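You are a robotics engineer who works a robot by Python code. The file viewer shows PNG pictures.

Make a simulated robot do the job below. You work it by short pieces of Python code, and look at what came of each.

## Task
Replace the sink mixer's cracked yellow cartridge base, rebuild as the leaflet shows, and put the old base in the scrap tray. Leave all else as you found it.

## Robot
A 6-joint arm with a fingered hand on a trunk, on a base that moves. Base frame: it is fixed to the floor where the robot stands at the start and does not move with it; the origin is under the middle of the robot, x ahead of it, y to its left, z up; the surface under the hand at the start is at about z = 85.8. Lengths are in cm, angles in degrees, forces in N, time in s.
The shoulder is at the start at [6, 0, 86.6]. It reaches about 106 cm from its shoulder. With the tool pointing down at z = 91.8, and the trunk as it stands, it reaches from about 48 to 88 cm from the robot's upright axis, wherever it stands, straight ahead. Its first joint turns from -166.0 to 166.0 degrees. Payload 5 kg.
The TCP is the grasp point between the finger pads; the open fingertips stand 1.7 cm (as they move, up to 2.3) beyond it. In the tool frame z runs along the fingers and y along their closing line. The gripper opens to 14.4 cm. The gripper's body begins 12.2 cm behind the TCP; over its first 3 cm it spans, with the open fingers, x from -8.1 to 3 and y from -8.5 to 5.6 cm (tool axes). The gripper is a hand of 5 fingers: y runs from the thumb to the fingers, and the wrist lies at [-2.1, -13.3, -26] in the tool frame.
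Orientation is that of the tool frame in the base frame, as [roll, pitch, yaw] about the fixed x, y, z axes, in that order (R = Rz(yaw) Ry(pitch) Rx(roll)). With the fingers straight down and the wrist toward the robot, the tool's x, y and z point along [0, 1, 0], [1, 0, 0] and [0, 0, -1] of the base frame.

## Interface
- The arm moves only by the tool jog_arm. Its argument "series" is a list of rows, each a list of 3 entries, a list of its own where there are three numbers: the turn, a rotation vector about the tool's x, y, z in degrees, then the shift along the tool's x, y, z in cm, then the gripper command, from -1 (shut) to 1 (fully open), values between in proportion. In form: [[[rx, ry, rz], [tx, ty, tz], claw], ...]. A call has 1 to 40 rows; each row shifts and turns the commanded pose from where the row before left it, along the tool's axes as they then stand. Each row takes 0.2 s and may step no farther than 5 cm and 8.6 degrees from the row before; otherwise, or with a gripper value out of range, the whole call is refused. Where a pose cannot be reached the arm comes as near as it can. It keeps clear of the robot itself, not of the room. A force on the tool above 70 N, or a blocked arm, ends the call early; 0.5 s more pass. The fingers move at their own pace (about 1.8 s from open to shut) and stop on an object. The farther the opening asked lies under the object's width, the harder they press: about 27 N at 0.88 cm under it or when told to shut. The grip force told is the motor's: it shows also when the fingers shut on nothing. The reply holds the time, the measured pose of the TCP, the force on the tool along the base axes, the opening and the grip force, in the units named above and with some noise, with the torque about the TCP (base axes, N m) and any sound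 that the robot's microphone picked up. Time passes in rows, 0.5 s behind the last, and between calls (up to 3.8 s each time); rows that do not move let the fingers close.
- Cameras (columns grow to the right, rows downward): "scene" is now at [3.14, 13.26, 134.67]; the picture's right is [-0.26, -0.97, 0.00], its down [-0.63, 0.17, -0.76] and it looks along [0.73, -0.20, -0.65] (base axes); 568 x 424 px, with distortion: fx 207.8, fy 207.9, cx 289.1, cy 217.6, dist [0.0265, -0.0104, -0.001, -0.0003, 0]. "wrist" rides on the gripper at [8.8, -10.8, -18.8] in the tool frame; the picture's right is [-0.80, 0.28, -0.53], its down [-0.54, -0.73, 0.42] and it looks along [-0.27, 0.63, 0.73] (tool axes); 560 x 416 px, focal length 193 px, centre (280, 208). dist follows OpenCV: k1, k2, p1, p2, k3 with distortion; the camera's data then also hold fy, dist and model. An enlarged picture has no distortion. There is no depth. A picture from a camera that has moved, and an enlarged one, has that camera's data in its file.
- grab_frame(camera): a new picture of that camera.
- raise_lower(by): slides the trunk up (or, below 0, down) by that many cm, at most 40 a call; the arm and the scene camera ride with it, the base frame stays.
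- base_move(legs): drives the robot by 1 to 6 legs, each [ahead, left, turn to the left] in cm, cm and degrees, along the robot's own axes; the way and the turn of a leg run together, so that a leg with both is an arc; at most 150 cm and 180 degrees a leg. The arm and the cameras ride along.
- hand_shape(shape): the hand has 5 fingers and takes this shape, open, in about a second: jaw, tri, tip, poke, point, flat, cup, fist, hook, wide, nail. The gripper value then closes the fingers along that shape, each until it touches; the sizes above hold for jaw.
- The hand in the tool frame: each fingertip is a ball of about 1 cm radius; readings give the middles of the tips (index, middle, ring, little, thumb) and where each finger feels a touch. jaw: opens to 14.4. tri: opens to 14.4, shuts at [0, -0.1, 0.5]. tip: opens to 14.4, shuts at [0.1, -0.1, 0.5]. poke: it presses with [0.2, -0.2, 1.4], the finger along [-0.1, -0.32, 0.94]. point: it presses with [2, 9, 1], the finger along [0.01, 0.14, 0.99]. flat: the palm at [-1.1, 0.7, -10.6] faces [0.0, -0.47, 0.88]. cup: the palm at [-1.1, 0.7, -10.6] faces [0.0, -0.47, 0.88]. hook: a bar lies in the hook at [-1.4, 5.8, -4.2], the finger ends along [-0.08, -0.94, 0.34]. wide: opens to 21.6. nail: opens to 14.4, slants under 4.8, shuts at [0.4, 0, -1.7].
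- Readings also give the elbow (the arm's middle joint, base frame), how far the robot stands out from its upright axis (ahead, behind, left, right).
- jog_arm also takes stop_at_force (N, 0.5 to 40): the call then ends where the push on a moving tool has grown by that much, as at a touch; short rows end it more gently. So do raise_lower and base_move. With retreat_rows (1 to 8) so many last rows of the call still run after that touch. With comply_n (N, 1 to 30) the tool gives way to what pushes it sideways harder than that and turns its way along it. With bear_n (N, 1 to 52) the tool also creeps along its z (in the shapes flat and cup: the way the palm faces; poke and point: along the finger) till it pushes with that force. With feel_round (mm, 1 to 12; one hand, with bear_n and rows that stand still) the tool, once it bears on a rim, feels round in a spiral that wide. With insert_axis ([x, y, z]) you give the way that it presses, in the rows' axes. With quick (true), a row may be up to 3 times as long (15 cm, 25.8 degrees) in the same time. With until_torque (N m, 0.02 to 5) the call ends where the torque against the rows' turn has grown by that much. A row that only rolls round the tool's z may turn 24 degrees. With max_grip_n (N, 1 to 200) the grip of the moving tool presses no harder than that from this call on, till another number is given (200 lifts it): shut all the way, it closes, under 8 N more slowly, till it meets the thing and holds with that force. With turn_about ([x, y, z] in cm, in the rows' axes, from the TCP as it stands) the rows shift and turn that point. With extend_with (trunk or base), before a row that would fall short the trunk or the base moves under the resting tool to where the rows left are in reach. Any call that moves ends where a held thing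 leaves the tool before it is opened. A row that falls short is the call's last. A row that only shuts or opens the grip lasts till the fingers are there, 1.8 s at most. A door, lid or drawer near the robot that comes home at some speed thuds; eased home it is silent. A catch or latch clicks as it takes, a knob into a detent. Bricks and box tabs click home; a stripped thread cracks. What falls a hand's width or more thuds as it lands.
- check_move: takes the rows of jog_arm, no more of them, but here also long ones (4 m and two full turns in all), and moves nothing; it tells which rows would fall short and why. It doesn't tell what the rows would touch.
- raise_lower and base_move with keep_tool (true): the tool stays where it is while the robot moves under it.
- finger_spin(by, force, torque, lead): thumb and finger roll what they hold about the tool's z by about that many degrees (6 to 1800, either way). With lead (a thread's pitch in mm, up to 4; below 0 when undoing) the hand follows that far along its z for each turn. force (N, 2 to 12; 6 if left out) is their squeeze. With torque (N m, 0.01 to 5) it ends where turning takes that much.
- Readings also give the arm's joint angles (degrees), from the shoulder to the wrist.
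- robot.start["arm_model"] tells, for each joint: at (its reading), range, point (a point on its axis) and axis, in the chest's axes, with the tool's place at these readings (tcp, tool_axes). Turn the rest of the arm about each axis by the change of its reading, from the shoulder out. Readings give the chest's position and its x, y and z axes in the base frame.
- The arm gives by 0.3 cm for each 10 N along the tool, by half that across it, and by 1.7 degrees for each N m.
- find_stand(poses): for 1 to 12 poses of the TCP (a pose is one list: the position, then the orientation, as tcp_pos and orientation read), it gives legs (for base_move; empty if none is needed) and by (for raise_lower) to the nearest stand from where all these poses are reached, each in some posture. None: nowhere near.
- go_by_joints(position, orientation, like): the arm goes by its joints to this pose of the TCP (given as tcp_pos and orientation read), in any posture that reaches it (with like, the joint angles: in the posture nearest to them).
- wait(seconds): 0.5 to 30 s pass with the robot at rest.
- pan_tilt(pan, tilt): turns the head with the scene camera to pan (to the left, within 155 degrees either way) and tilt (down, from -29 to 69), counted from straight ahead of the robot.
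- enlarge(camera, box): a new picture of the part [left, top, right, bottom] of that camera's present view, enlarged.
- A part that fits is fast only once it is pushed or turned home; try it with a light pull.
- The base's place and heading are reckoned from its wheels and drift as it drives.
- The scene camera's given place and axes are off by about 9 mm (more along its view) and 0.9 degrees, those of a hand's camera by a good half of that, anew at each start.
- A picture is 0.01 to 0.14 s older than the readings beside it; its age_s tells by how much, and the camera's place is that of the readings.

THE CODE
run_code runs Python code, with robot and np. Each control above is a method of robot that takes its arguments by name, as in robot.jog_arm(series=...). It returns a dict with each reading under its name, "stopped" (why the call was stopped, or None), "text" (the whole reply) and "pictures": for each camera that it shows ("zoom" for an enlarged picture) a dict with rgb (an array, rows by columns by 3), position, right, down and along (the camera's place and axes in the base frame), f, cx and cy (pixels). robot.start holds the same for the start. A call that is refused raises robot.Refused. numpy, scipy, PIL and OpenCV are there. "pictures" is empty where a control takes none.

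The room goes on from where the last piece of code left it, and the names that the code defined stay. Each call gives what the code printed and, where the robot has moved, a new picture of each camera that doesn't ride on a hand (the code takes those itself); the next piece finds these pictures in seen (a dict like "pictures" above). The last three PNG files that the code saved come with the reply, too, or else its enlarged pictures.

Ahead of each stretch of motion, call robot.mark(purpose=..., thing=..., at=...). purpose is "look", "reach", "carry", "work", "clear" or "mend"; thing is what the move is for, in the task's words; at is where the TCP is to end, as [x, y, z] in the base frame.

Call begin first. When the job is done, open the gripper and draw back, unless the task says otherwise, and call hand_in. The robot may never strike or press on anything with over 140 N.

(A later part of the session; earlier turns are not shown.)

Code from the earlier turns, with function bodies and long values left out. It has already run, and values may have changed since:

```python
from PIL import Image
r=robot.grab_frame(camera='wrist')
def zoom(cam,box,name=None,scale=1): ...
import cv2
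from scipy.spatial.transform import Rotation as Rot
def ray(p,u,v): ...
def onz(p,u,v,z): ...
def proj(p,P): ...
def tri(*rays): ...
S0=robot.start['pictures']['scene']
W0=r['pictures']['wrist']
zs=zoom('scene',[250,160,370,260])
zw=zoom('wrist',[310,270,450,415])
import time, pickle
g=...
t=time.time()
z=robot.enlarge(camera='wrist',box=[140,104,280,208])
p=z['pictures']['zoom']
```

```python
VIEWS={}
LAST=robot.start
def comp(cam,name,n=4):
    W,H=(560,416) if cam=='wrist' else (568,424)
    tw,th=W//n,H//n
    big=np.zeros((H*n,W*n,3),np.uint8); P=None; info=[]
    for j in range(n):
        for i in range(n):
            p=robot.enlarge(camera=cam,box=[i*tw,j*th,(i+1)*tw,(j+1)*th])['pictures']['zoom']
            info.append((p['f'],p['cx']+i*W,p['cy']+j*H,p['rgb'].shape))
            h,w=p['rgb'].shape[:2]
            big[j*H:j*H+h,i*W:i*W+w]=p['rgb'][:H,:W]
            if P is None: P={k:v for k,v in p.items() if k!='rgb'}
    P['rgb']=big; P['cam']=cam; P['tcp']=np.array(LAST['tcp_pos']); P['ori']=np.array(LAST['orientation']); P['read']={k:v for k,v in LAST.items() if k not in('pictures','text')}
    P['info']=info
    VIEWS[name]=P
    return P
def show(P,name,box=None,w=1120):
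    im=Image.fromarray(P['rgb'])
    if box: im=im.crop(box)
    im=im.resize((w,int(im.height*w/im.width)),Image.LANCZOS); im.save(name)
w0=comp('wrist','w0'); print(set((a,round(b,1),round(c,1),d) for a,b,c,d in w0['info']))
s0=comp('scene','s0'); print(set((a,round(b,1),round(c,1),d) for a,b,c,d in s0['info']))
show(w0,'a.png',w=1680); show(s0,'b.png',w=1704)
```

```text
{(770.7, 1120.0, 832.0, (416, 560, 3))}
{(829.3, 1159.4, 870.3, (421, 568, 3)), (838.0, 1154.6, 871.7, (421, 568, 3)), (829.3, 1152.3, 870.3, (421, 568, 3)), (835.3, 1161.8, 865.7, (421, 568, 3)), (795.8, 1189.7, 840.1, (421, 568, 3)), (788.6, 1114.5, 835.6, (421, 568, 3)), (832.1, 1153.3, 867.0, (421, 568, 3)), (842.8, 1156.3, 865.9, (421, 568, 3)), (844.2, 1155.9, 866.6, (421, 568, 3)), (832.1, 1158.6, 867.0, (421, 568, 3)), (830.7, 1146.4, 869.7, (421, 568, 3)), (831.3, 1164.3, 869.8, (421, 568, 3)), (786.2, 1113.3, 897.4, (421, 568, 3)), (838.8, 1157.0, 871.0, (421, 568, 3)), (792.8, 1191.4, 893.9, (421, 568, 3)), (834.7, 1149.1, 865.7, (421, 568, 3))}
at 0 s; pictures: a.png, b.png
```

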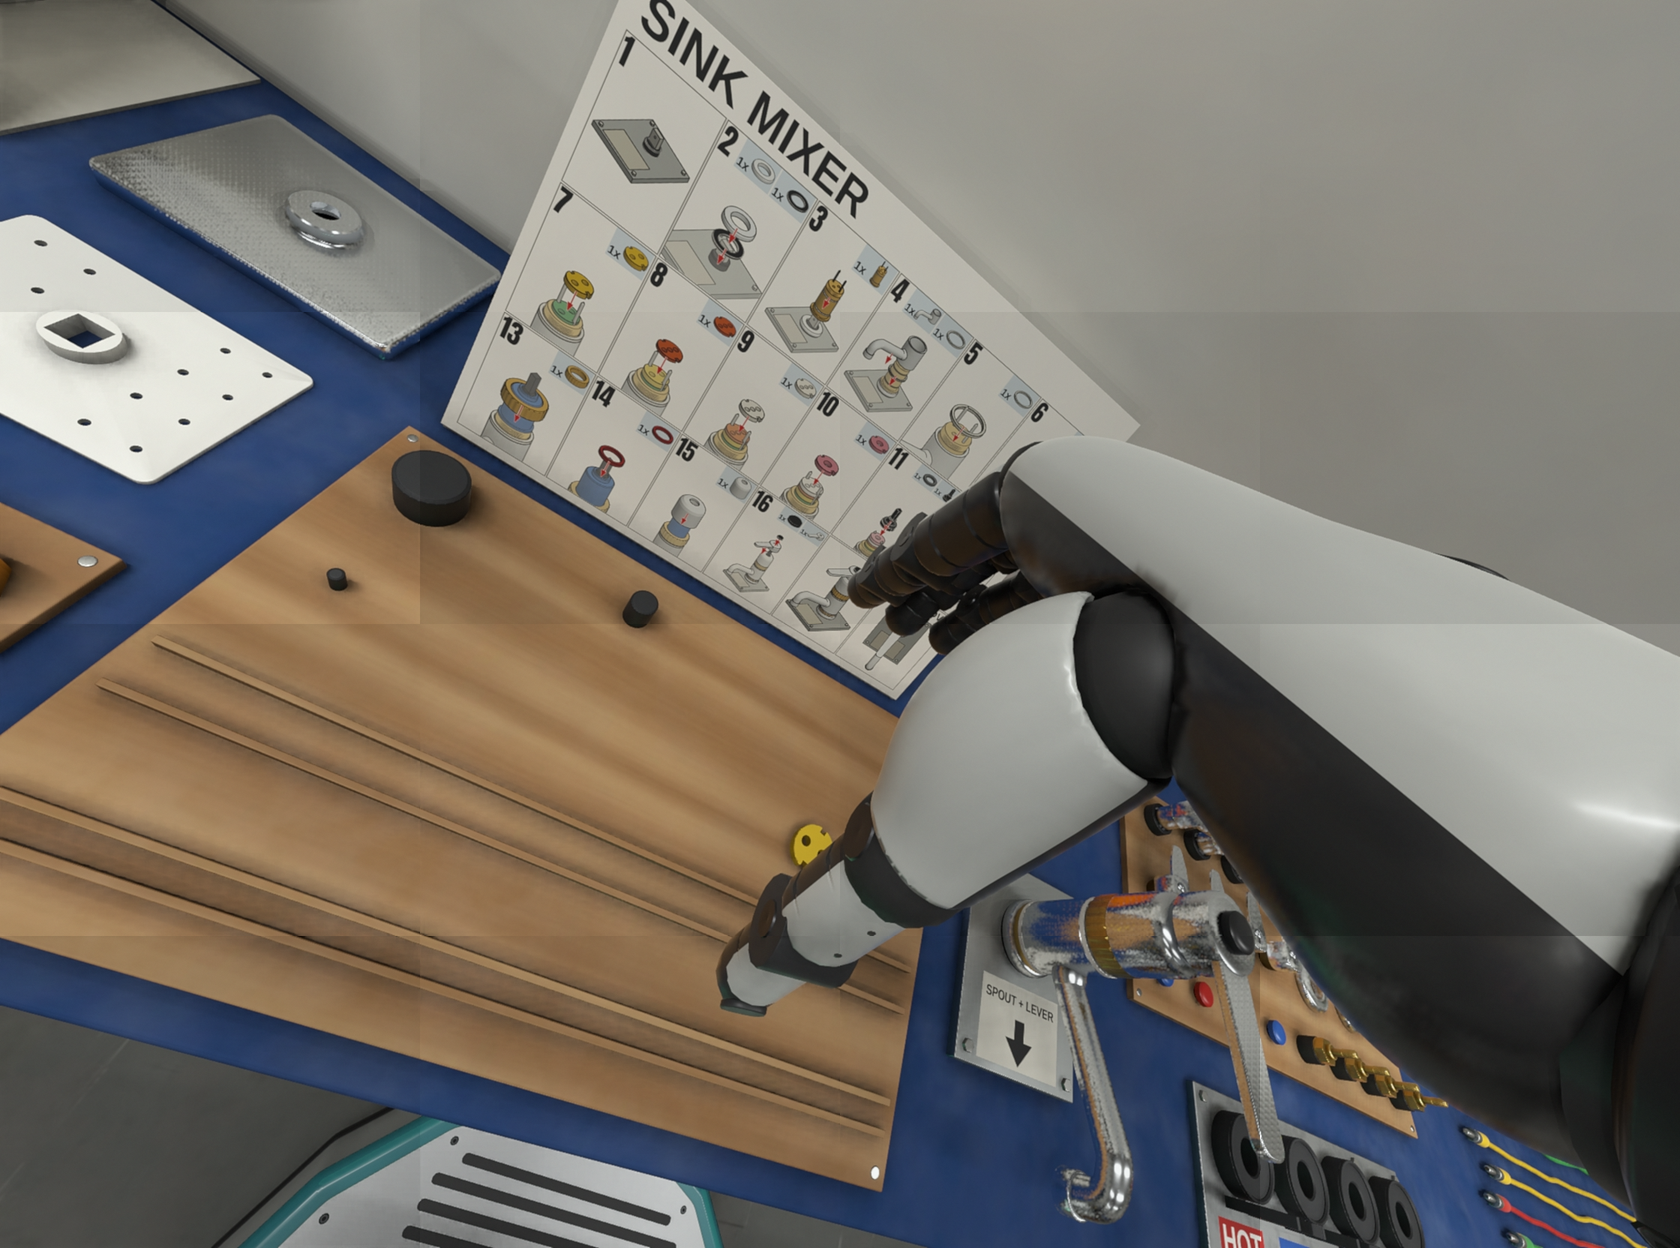

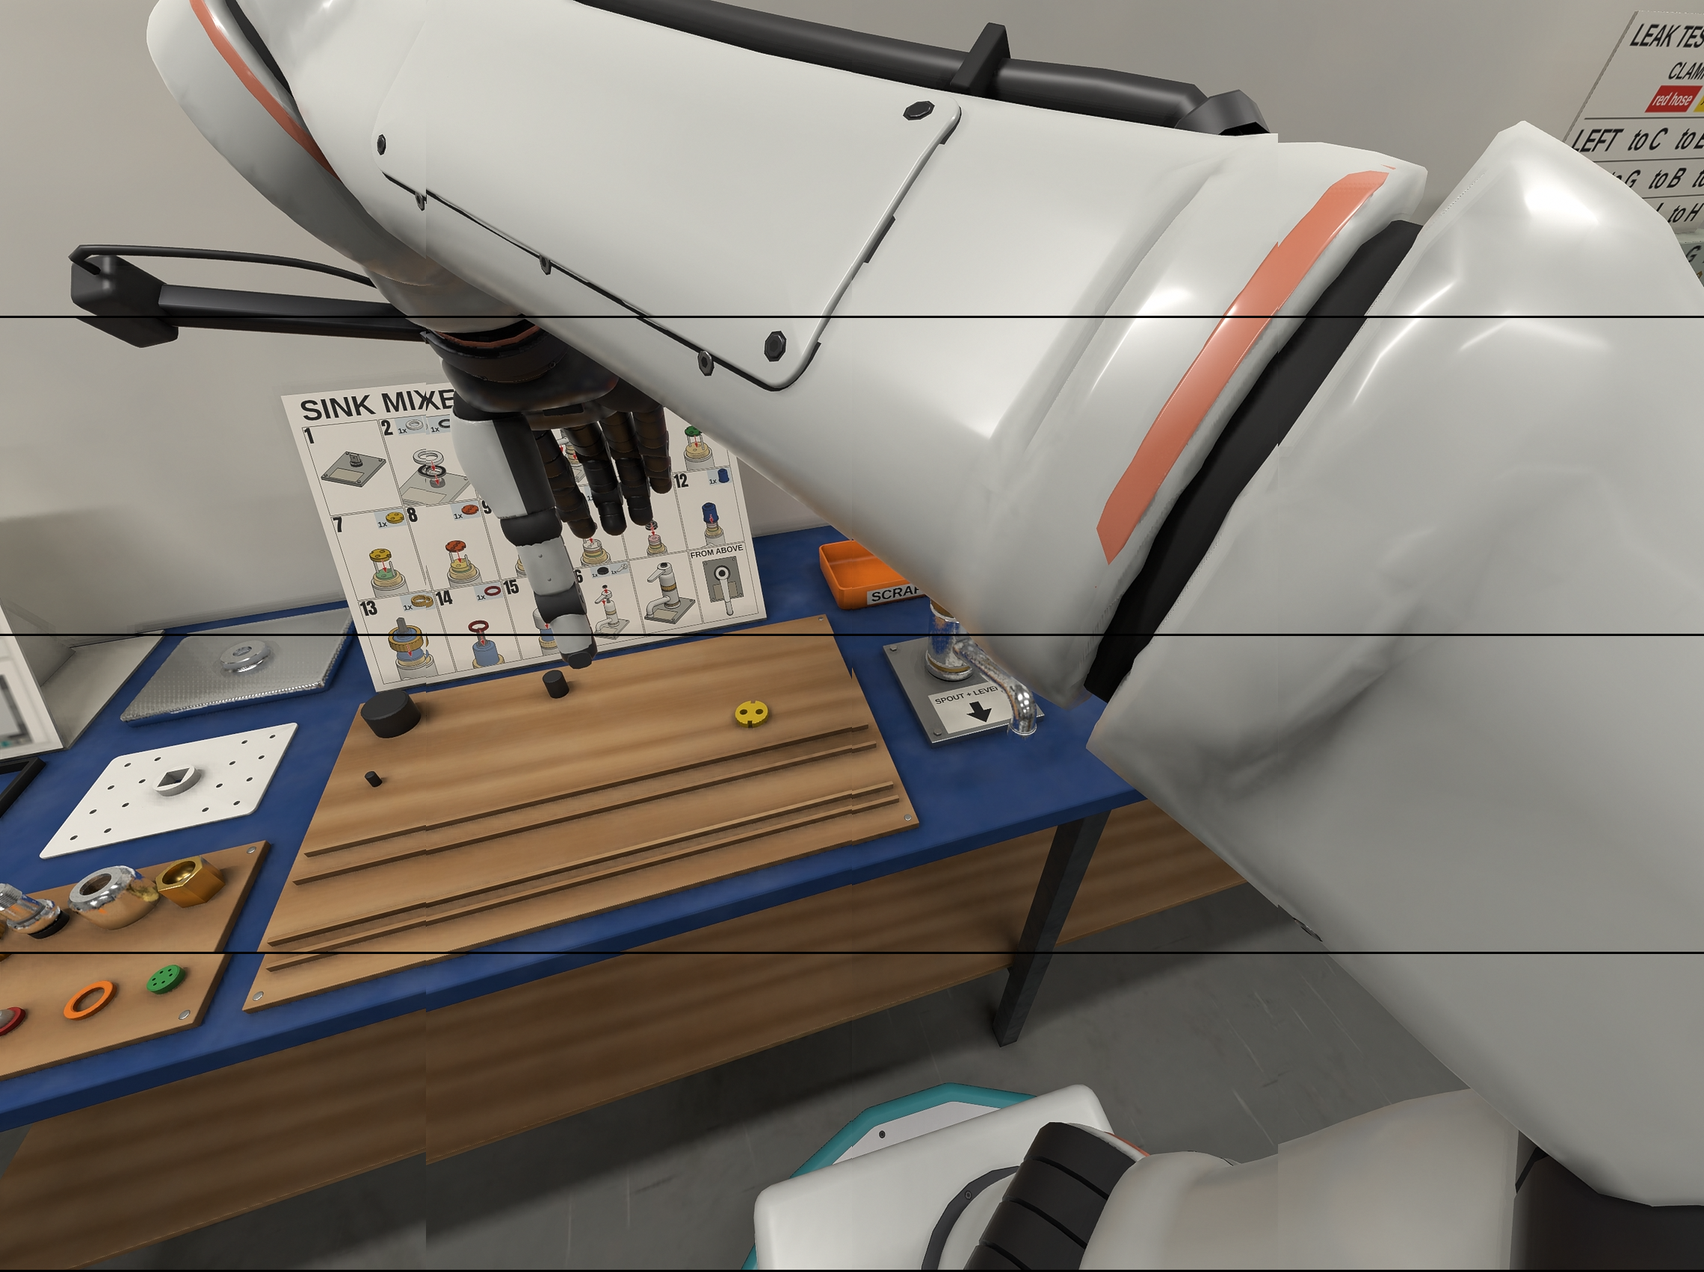

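```python
def comp(cam,name,n=4):
    W,H=(560,416) if cam=='wrist' else (568,424)
    tw,th=W//n,H//n
    big=np.zeros((H*n,W*n,3),np.uint8); P=None
    for j in range(n):
        for i in range(n):
            if cam=='wrist':
                p=robot.enlarge(camera=cam,box=[i*tw,j*th,(i+1)*tw,(j+1)*th])['pictures']['zoom']
                big[j*H:(j+1)*H,i*W:(i+1)*W]=p['rgb']
                if P is None: P={k:v for k,v in p.items() if k!='rgb'}
            else:
                b=[max(0,i*tw-4),max(0,j*th-4),min(W,(i+1)*tw+4),min(H,(j+1)*th+4)]
                p=robot.enlarge(camera=cam,box=b)['pictures']['zoom']
                if P is None:
                    P={k:v for k,v in p.items() if k!='rgb'}; P['f']=208.*n;P['cx']=289.*n;P['cy']=217.5*n
                s=P['f']/p['f']
                M=np.array([[s,0,P['cx']-0.5-s*(p['cx']-0.5)],[0,s,P['cy']-0.5-s*(p['cy']-0.5)]])
                wi=cv2.warpAffine(p['rgb'],M,(W*n,H*n),flags=cv2.INTER_CUBIC)
                m=cv2.erode(cv2.warpAffine(np.full(p['rgb'].shape[:2],255,np.uint8),M,(W*n,H*n)),np.ones((5,5)))>250
                big[m]=wi[m]
    P['rgb']=big; P['cam']=cam; P['tcp']=np.array(LAST['tcp_pos']); P['ori']=np.array(LAST['orientation']); P['read']={k:v for k,v in LAST.items() if k not in('pictures','text')}
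    VIEWS[name]=P
    return P
s0=comp('scene','s0')
k=2240/1680
b=onz(w0,1028*k,938*k,86.3); print('base',b)
o,d=ray(w0,1240*k,933*k)
t=((b[:2]-o[:2])@d[:2])/(d[:2]@d[:2]); print('cap top',o+t*d)
for n,uv in dict(FR=(875,1172),BL=(412,438),plFL=(967,1044),plFR=(1066,1084)).items(): print(n,onz(w0,uv[0]*k,uv[1]*k,85.8))
k2=2272/1704
for n,uv in dict(FR=(908,818),FL=(258,996),BR=(821,619),plFL=(937,734),plBL=(894,650)).items(): print(n,onz(s0,uv[0]*k2,uv[1]*k2,85.8))
for zz in (102,103,104): print(zz,onz(w0,1240*k,933*k,zz),onz(w0,1272*k,1158*k,zz-0.5))
show(s0,'b.png',box=(300,500,1500,1400),w=1500)
```

```text
base [ 54.6  -10.18  86.3 ]
cap top [ 54.48 -10.22 103.83]
FR [36.8  0.8 85.8]
BL [64.49 50.71 85.8 ]
plFL [45.38 -5.32 85.8 ]
plFR [ 45.8 -16.   85.8]
FR [34.39  0.97 85.8 ]
FL [32.13 51.55 85.8 ]
BR [65.62  2.59 85.8 ]
plFL [43.37 -5.09 85.8 ]
plBL [57.39 -4.66 85.8 ]
102 [ 55.84 -13.68 102.  ] [ 43.99 -14.62 101.5 ]
103 [ 55.1  -11.79 103.  ] [ 43.75 -12.73 102.5 ]
104 [ 54.36  -9.9  104.  ] [ 43.52 -10.84 103.5 ]
at 0 s; pictures: b.png
```

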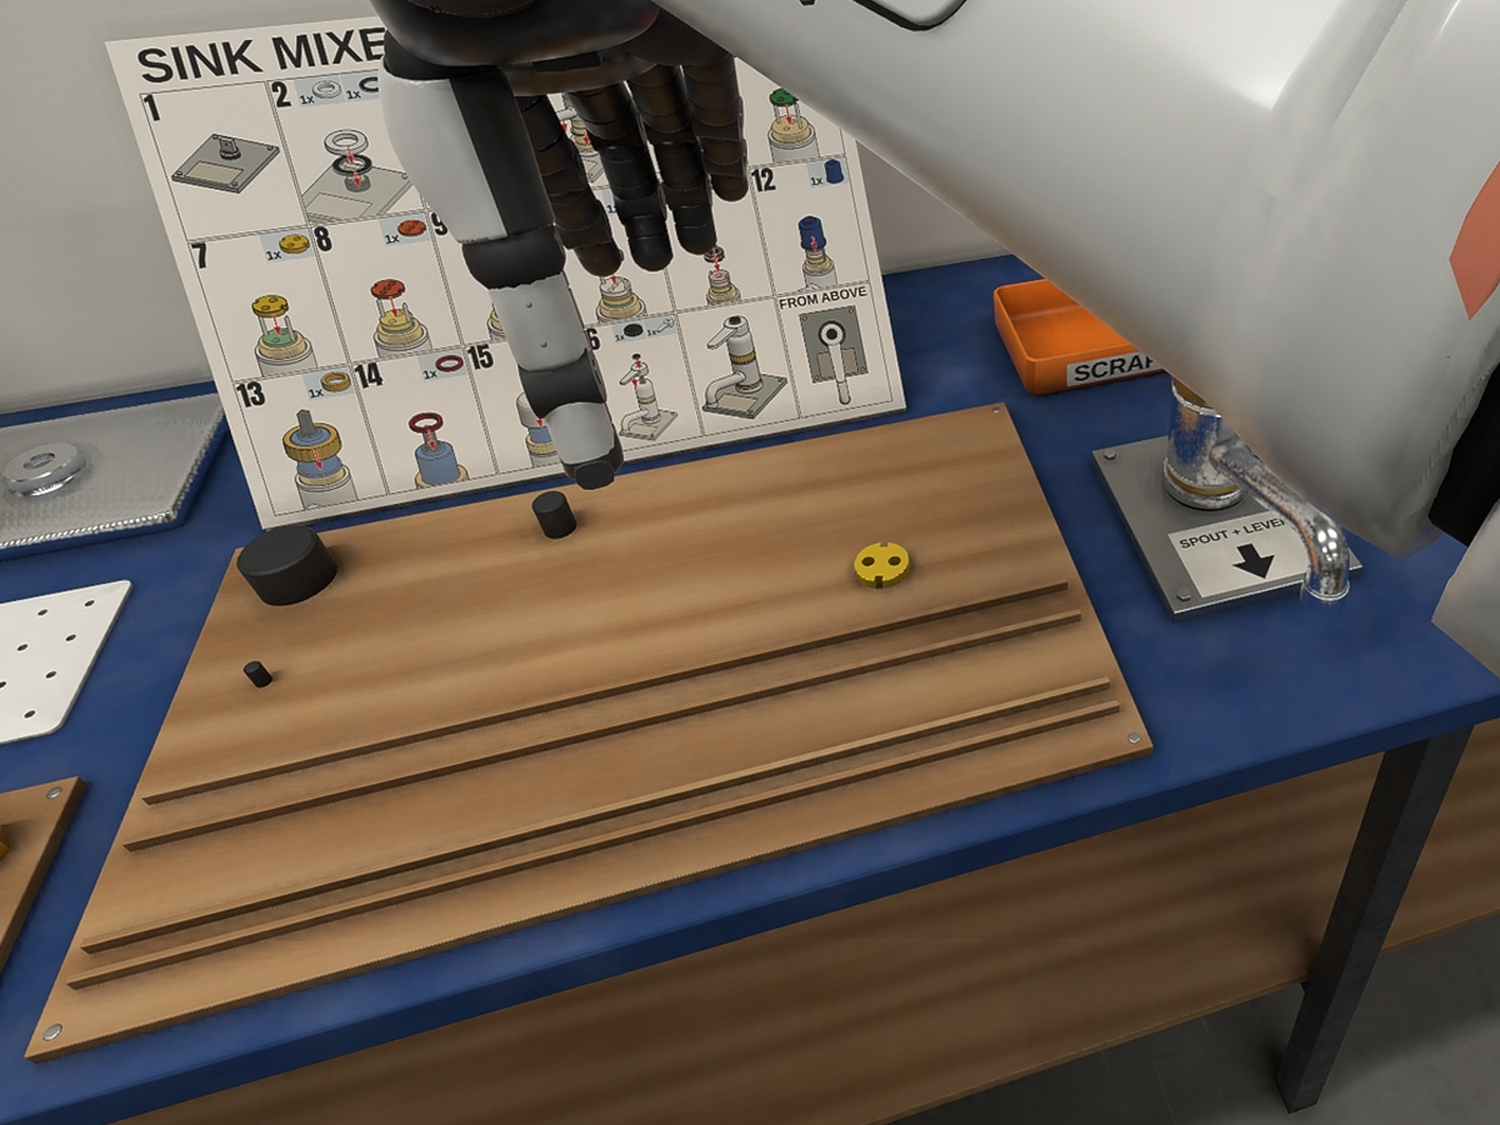

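```python
def Rof(ori): return Rot.from_euler('xyz',ori,degrees=True)
def Ry(yaw): return Rof([180,0,yaw])
CMD={'p':np.array(robot.start['tcp_pos'],float),'R':Ry(90),'g':1.0}
LOG=[]
def brief(r):
    keys=['clock','tcp_pos','orientation','ft_force','moment','grip_width','grip_force','fingertips']
    print(r['text'] if r.get('stopped') else '\n'.join(l for l in r['text'].split('\n') if not any(l.startswith(s) for s in('elbow','trunk travel','robot x','stands out','chest','head pan','shape'))))
def note(r,quiet=False):
    global LAST
    LAST=r; LOG.append({k:v for k,v in r.items() if k!='pictures'})
    if not quiet: brief(r)
    return r
def rows_from(poses,p0=None,R0=None):
    p=CMD['p'].copy() if p0 is None else p0; R=CMD['R'] if R0 is None else R0; rows=[]
    for q,Q,g in poses:
        rv=(R.inv()*Q).as_rotvec(degrees=True); t=R.inv().apply(q-p)
        rows.append([[float(x) for x in rv],[float(x) for x in t],float(np.clip(g,-1,1))]); p=q;R=Q
    return rows
def path(wps,v=3.5,w=7.0,blend=2.5,acc=1.2,vend=None):
    # wps: (pos, yaw or Rotation or None, grip or None); rounded corners, eased ends
    P=[CMD['p']];Rs=[CMD['R']];G=[CMD['g']]
    for wp in wps:
        P.append(np.array(wp[0],float))
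        y=wp[1] if len(wp)>1 else None
        Rs.append(Rs[-1] if y is None else (y if isinstance(y,Rot) else Ry(y)))
        G.append(wp[2] if len(wp)>2 and wp[2] is not None else G[-1])
    X=np.array([np.r_[p,(Rs[0].inv()*R).as_rotvec(degrees=True),g] for p,R,g in zip(P,Rs,G)])
    def dist(a,b): return max(np.linalg.norm(a[:3]-b[:3]),np.linalg.norm(a[3:6]-b[3:6])*v/w,1e-6)
    pts=[X[0]]
    for i in range(1,len(X)-1):
        da,db=dist(X[i-1],X[i]),dist(X[i],X[i+1]); b=min(blend,da*0.5,db*0.5)
        A=X[i]+(X[i-1]-X[i])*b/da;B=X[i]+(X[i+1]-X[i])*b/db
        for s in np.linspace(0,1,9): pts.append((1-s)**2*A+2*s*(1-s)*X[i]+s*s*B)
    pts.append(X[-1]); pts=np.array(pts)
    S=np.r_[0,np.cumsum([dist(a,b) for a,b in zip(pts[:-1],pts[1:])])];L=S[-1]
    n=1
    while True:
        st=np.minimum(v,np.minimum(acc*(np.arange(n)+0.6),acc*(n-np.arange(n)-0.4)*(0.7)))
        if st.sum()>=L: break
        n+=1
    s=np.cumsum(st)*L/st.sum()
    out=[]
    for si in s:
        x=np.array([np.interp(si,S,pts[:,k]) for k in range(7)])
        out.append((x[:3],Rs[0]*Rot.from_rotvec(x[3:6],degrees=True),x[6]))
    return out
def run(poses,quiet=False,**kw):
    r=robot.jog_arm(series=rows_from(poses),**kw)
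    CMD['p'],CMD['R'],CMD['g']=poses[-1][0].copy(),poses[-1][1],poses[-1][2]
    note(r,quiet)
    if not quiet: print('meas-cmd',np.array(r['tcp_pos'])-CMD['p'],(CMD['R'].inv()*Rof(r['orientation'])).as_rotvec(degrees=True),'stopped:',r['stopped'])
    return r
def go(wps,quiet=False,v=3.5,w=7.0,blend=2.5,acc=1.2,**kw): return run(path(wps,v,w,blend,acc),quiet,**kw)
def chk(wps):
    poses=[];R=CMD['R']
    for wp in wps: poses.append((np.array(wp[0],float),Ry(wp[1]),0))
    print(robot.check_move(series=rows_from(poses))['text'])
def gw(w): return w/14.4*2-1
chk([((54,-10.2,110),150),((54,-10.2,102),160),((54,-10.2,110),160),((58,30,110),160),((58,30,87),160)])
chk([((54,-10.2,110),90),((54,-10.2,92),90),((54,-10.2,106),90),((70,-6,100),90),((70,-6,88),90)])
chk([((53,12,100),170),((53,12,86.5),170)])
chk([((53,4,100),90),((53,4,86.5),90),((50,20,86.5),90),((46,20,86.5),90),((46,5,86.5),90)])
```

```text
every row is in reach
fingertips at the last pose, as now bent (base frame): [[59.8, 37.8, 86.6], [62.2, 37.0, 86.5], [64.4, 36.3, 87.1], [66.4, 35.3, 89.7], [55.1, 22.1, 86.8]]
every row is in reach
fingertips at the last pose, as now bent (base frame): [[78.0, -5.2, 87.6], [78.1, -7.7, 87.5], [78.2, -10.0, 88.1], [77.9, -12.2, 90.7], [61.6, -6.1, 87.8]]
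every row is in reach
fingertips at the last pose, as now bent (base frame): [[53.4, 20.0, 86.1], [55.9, 19.7, 86.0], [58.2, 19.4, 86.6], [60.3, 18.7, 89.2], [51.5, 3.7, 86.3]]
would fall short: row 5 (row 5: the arm would meet the robot's body; short by 7.4 cm and 0.0 degrees; the last pose is in reach with the trunk moved by 5.0 cm; with extend_with the robot looks for a place from which the rows are in reach)
fingertips at the last pose, as now bent (base frame): [[54.0, 5.8, 86.1], [54.1, 3.3, 86.0], [54.2, 1.0, 86.6], [53.9, -1.2, 89.2], [37.6, 4.9, 86.3]]
at 0 s; pictures: scene
```

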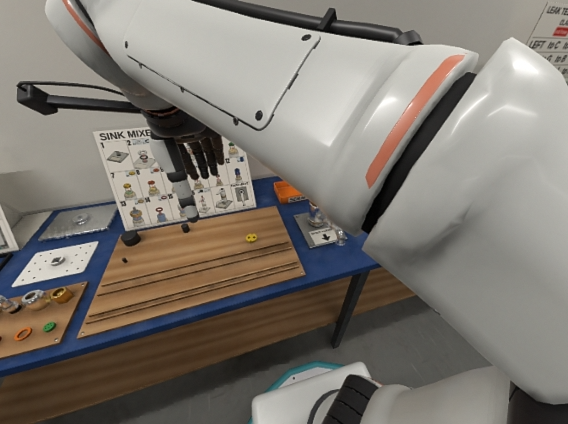

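```python
robot.mark(purpose='reach',thing='lever with its cap',at=[54,-10.2,102.3])
note(robot.hand_shape(shape='tri'))
r=go([((51.5,7,110),122,gw(10))])
w1=comp('wrist','w1'); show(w1,'a.png',w=1680)
```

```text
clock: 0.9
tcp_pos: [49.17, 22.2, 106.66]
orientation: [180.0, 0.1, 89.9]
ft_force: [-0.3, 0.8, -0.3]
moment: [-0.01, 0.02, 0.0]
grip_width: 14.25
grip_force: 0.0
fingertips: [[1.23, 8.1, 0.45], [-1.31, 8.23, 0.64], [-3.68, -1.12, -7.57], [-5.19, -1.3, -7.91], [-0.02, -8.29, 0.28]]
joint angles: [-33.9, -12.6, 0.0, 92.8, -44.6, 82.0, 12.6]
clock: 3.6
tcp_pos: [51.49, 6.83, 109.95]
orientation: [-179.9, 0.0, 122.1]
ft_force: [0.0, -0.2, 0.2]
moment: [0.01, -0.01, 0.01]
grip_width: 10.09
grip_force: 0.1
fingertips: [[1.19, 5.76, 0.53], [-1.31, 5.88, 0.6], [-3.5, -0.97, -7.79], [-5.22, -1.31, -8.82], [0.04, -6.14, 0.55]]
joint angles: [3.3, -11.8, 0.0, 87.3, -4.6, 88.2, -61.5]
joints allow a turn about the tool's z of: [120.0, -70.0]
meas-cmd [-0.01 -0.17 -0.05] [ 0.1 -0.  -0.1] stopped: None
at 4 s; pictures: scene, a.png
```

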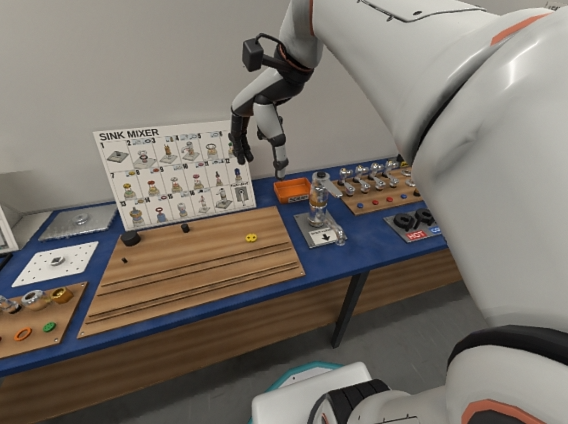

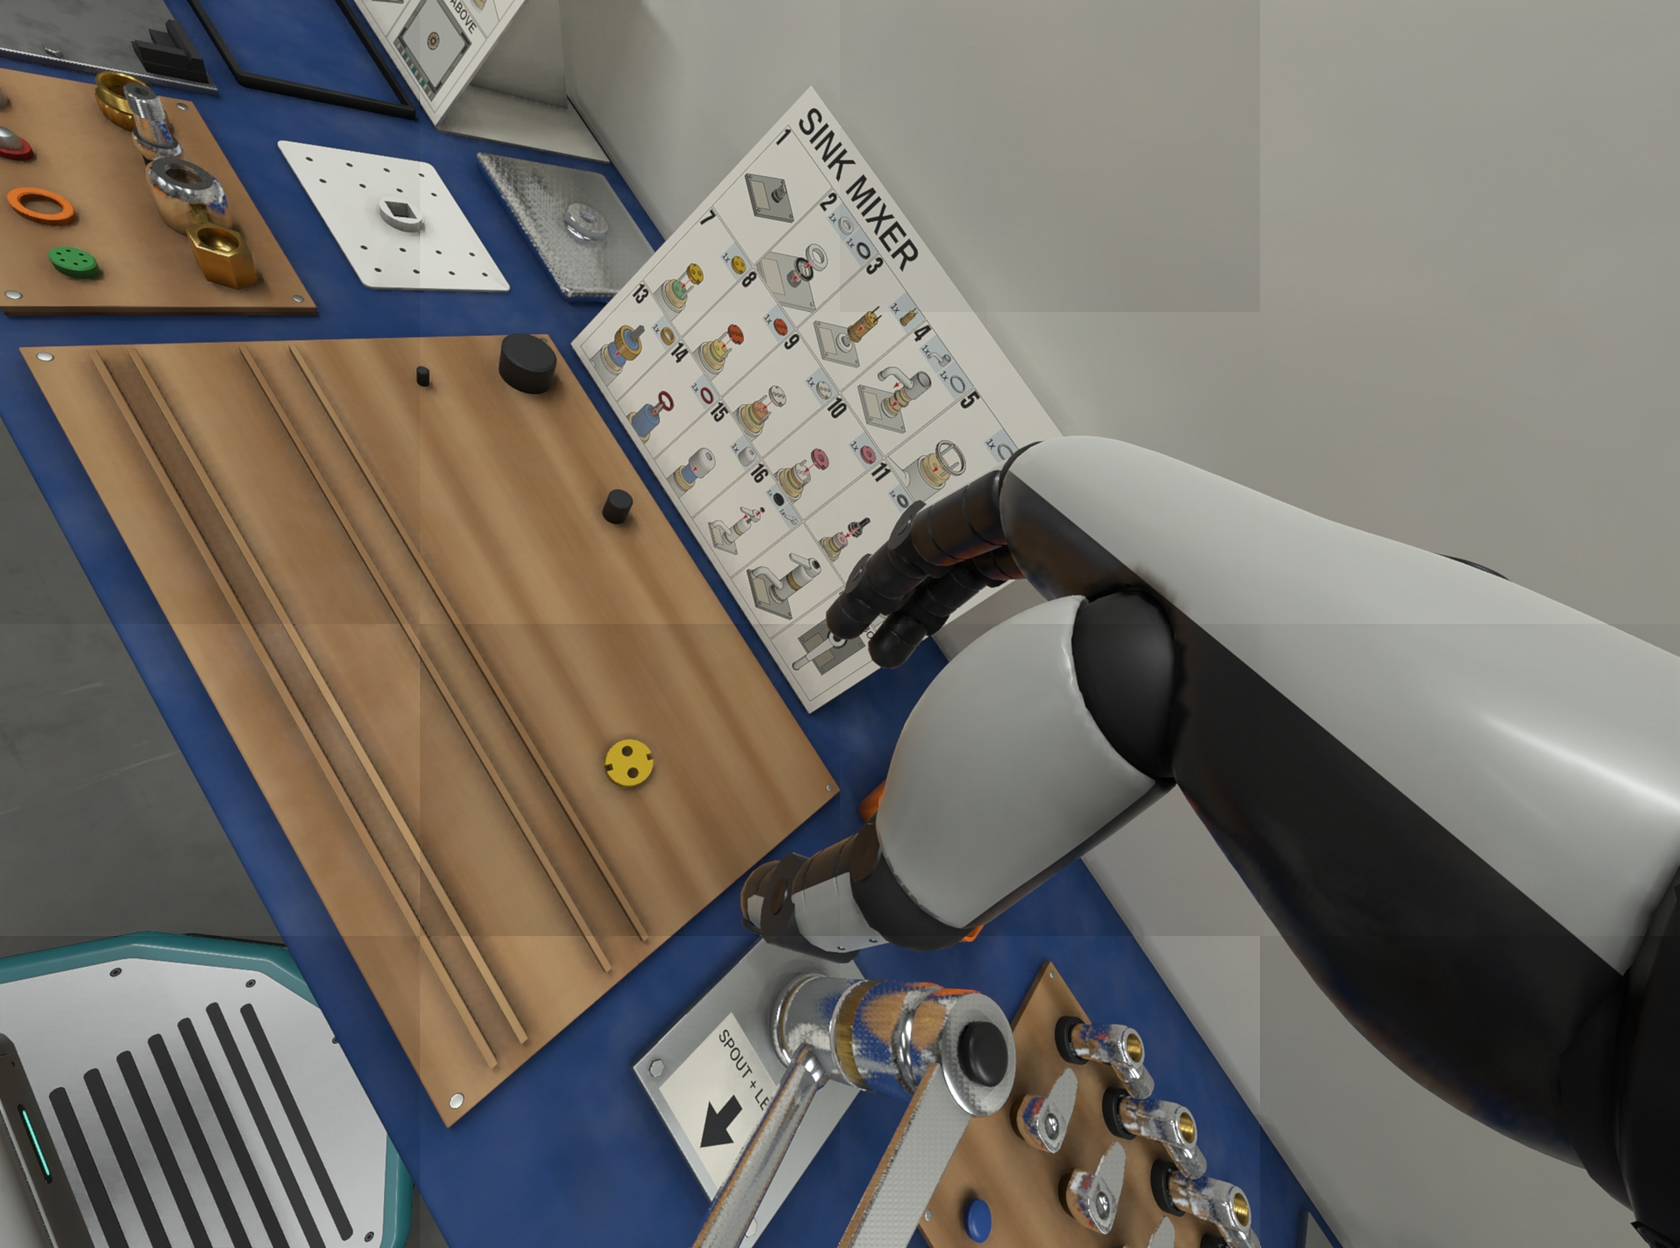

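```python
s1=comp('scene','s1')
z=zoom('scene',[275,165,365,250],'a.png',2); zs1=z
z=zoom('scene',[165,128,255,200],'b.png',2)
z=zoom('scene',[95,135,195,230],'c.png',2)
```

```text
at 4 s; pictures: a.png, b.png, c.png
```

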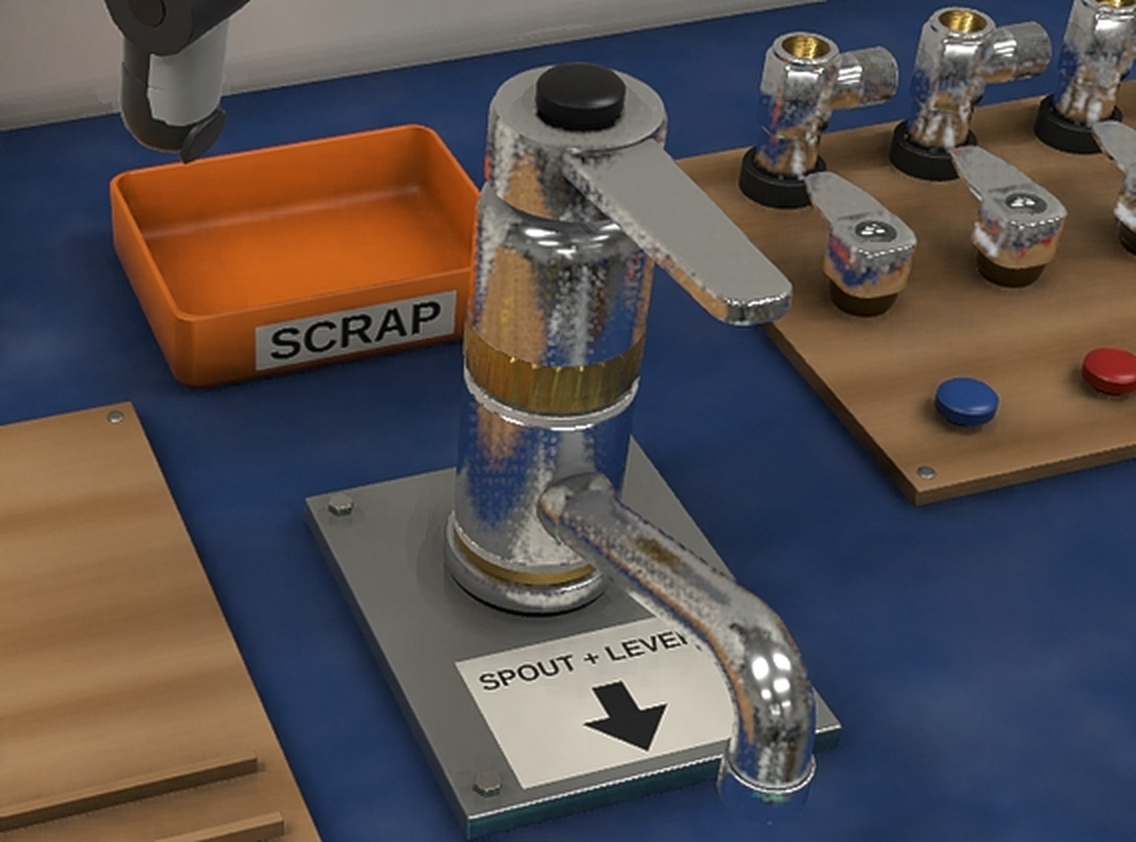

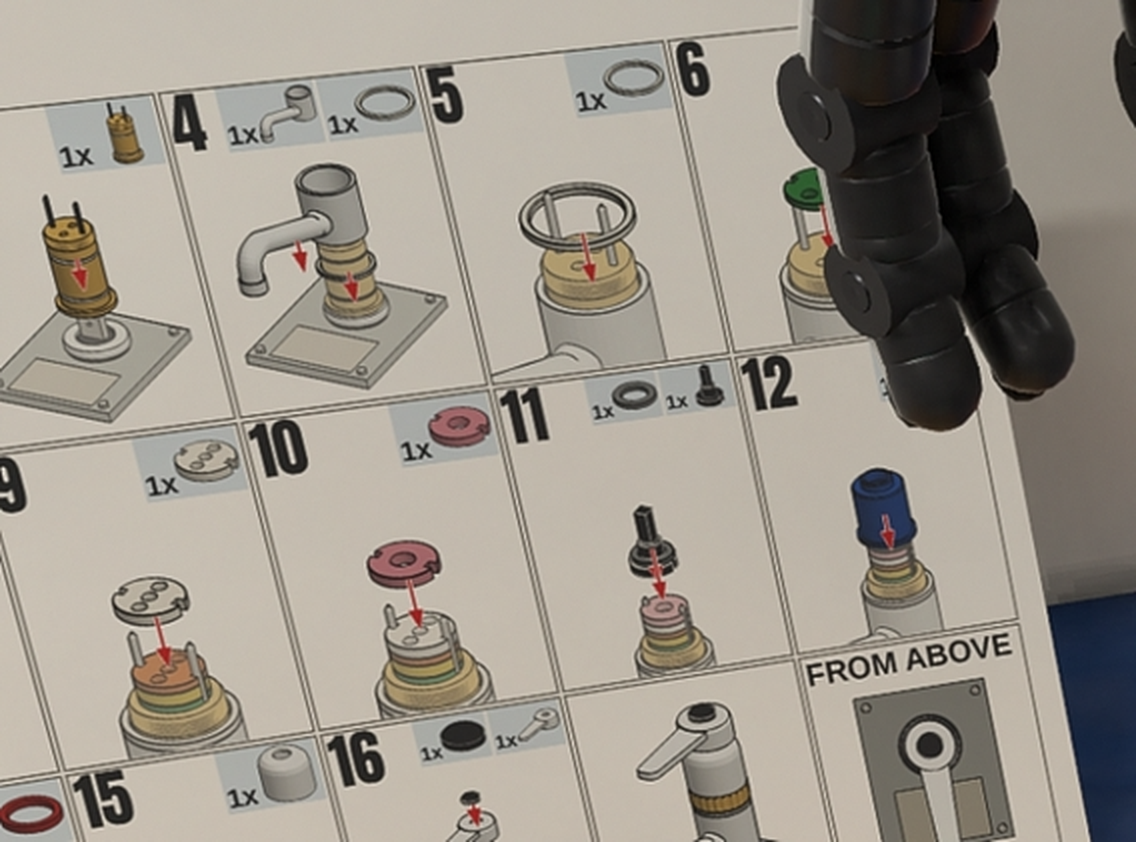

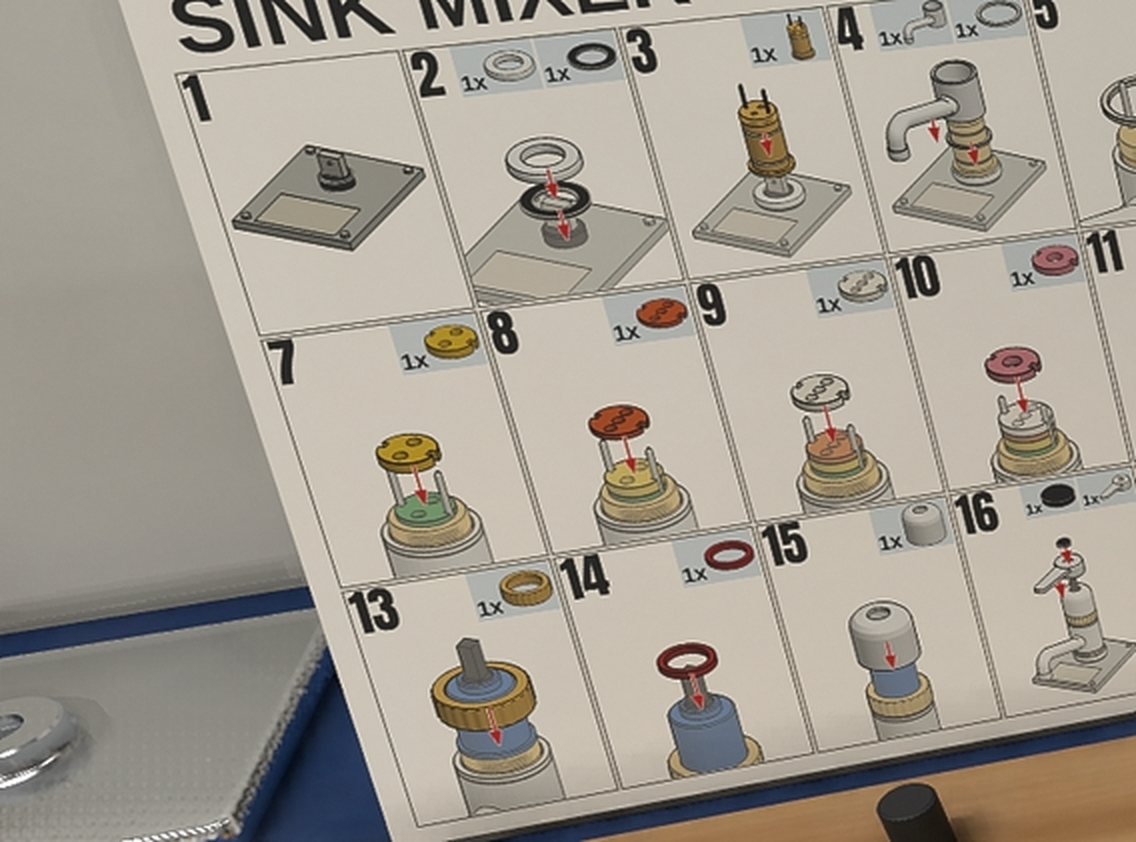

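```python
from scipy.optimize import least_squares
from scipy.sparse import lil_matrix
def camR(p): 
    M=np.stack([p['right'],p['down'],p['along']],1); U,_,Vt=np.linalg.svd(M); return U@Vt
CAL={'wrist':np.zeros(6),'scene':np.zeros(6)}   # in the camera's own axes: shift (cm), turn (deg)
def fix(p,cam=None,cal=None):
    cam=cam or p.get('cam'); c=(cal or CAL)[cam]
    R=camR(p); q=dict(p); q['position']=np.array(p['position'])+R@c[:3]
    R2=R@Rot.from_rotvec(c[3:],degrees=True).as_matrix()
    q['right'],q['down'],q['along']=R2[:,0],R2[:,1],R2[:,2]; return q
def rect(P,plane,ppc=25):
    # plane: origin, ex, ey, width, height -> rectified picture
    o,ex,ey,W,H=plane
    u,v=np.meshgrid((np.arange(int(W*ppc))+.5)/ppc,(np.arange(int(H*ppc))+.5)/ppc)
    X=o+u[...,None]*ex+v[...,None]*ey
    uv=proj(P,X.reshape(-1,3)).reshape(X.shape[:2]+(2,))-0.5
    behind=((X-P['position'])@P['along'])<1
    uv[behind]=-10
    return cv2.remap(P['rgb'],uv[...,0].astype(np.float32),uv[...,1].astype(np.float32),cv2.INTER_CUBIC)
sift=cv2.SIFT_create(8000,contrastThreshold=0.02)
def feats(P):
    if 'kp' not in P:
        g=cv2.cvtColor(P['rgb'],cv2.COLOR_RGB2GRAY); kp,de=sift.detectAndCompute(g,None)
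        P['kp']=np.array([k.pt for k in kp])+0.5; P['de']=de
    return P['kp'],P['de']
def match(a,b,tol=2.5):
    A,B=VIEWS[a],VIEWS[b];ka,da=feats(A);kb,db=feats(B)
    ms=cv2.BFMatcher().knnMatch(da,db,k=2); out=[]
    fa,fb=fix(A),fix(B)
    for m,n in ms:
        if m.distance<0.75*n.distance:
            ra,rb=ray(fa,*ka[m.queryIdx]),ray(fb,*kb[m.trainIdx])
            if ra[1]@rb[1]>0.9995: continue
            X,e=tri(ra,rb)
            if e[0]<tol/2 and 25<X[0]<90 and 80<X[2]<125 and (X-ra[0])@ra[1]>20: out.append((a,ka[m.queryIdx],b,kb[m.trainIdx]))
    return out
M01=match('w0','w1',3.5);Ms0=match('w0','s1',4);Ms1=match('w1','s1',4);print(len(M01),len(Ms0),len(Ms1))
z=zoom('wrist',[255,150,315,195],'a.png',2)
z=zoom('wrist',[225,150,285,210],'b.png',2)
z=zoom('wrist',[255,315,345,385],'c.png',2)
```

```text
777 460 470
at 4 s; pictures: a.png, b.png, c.png
```

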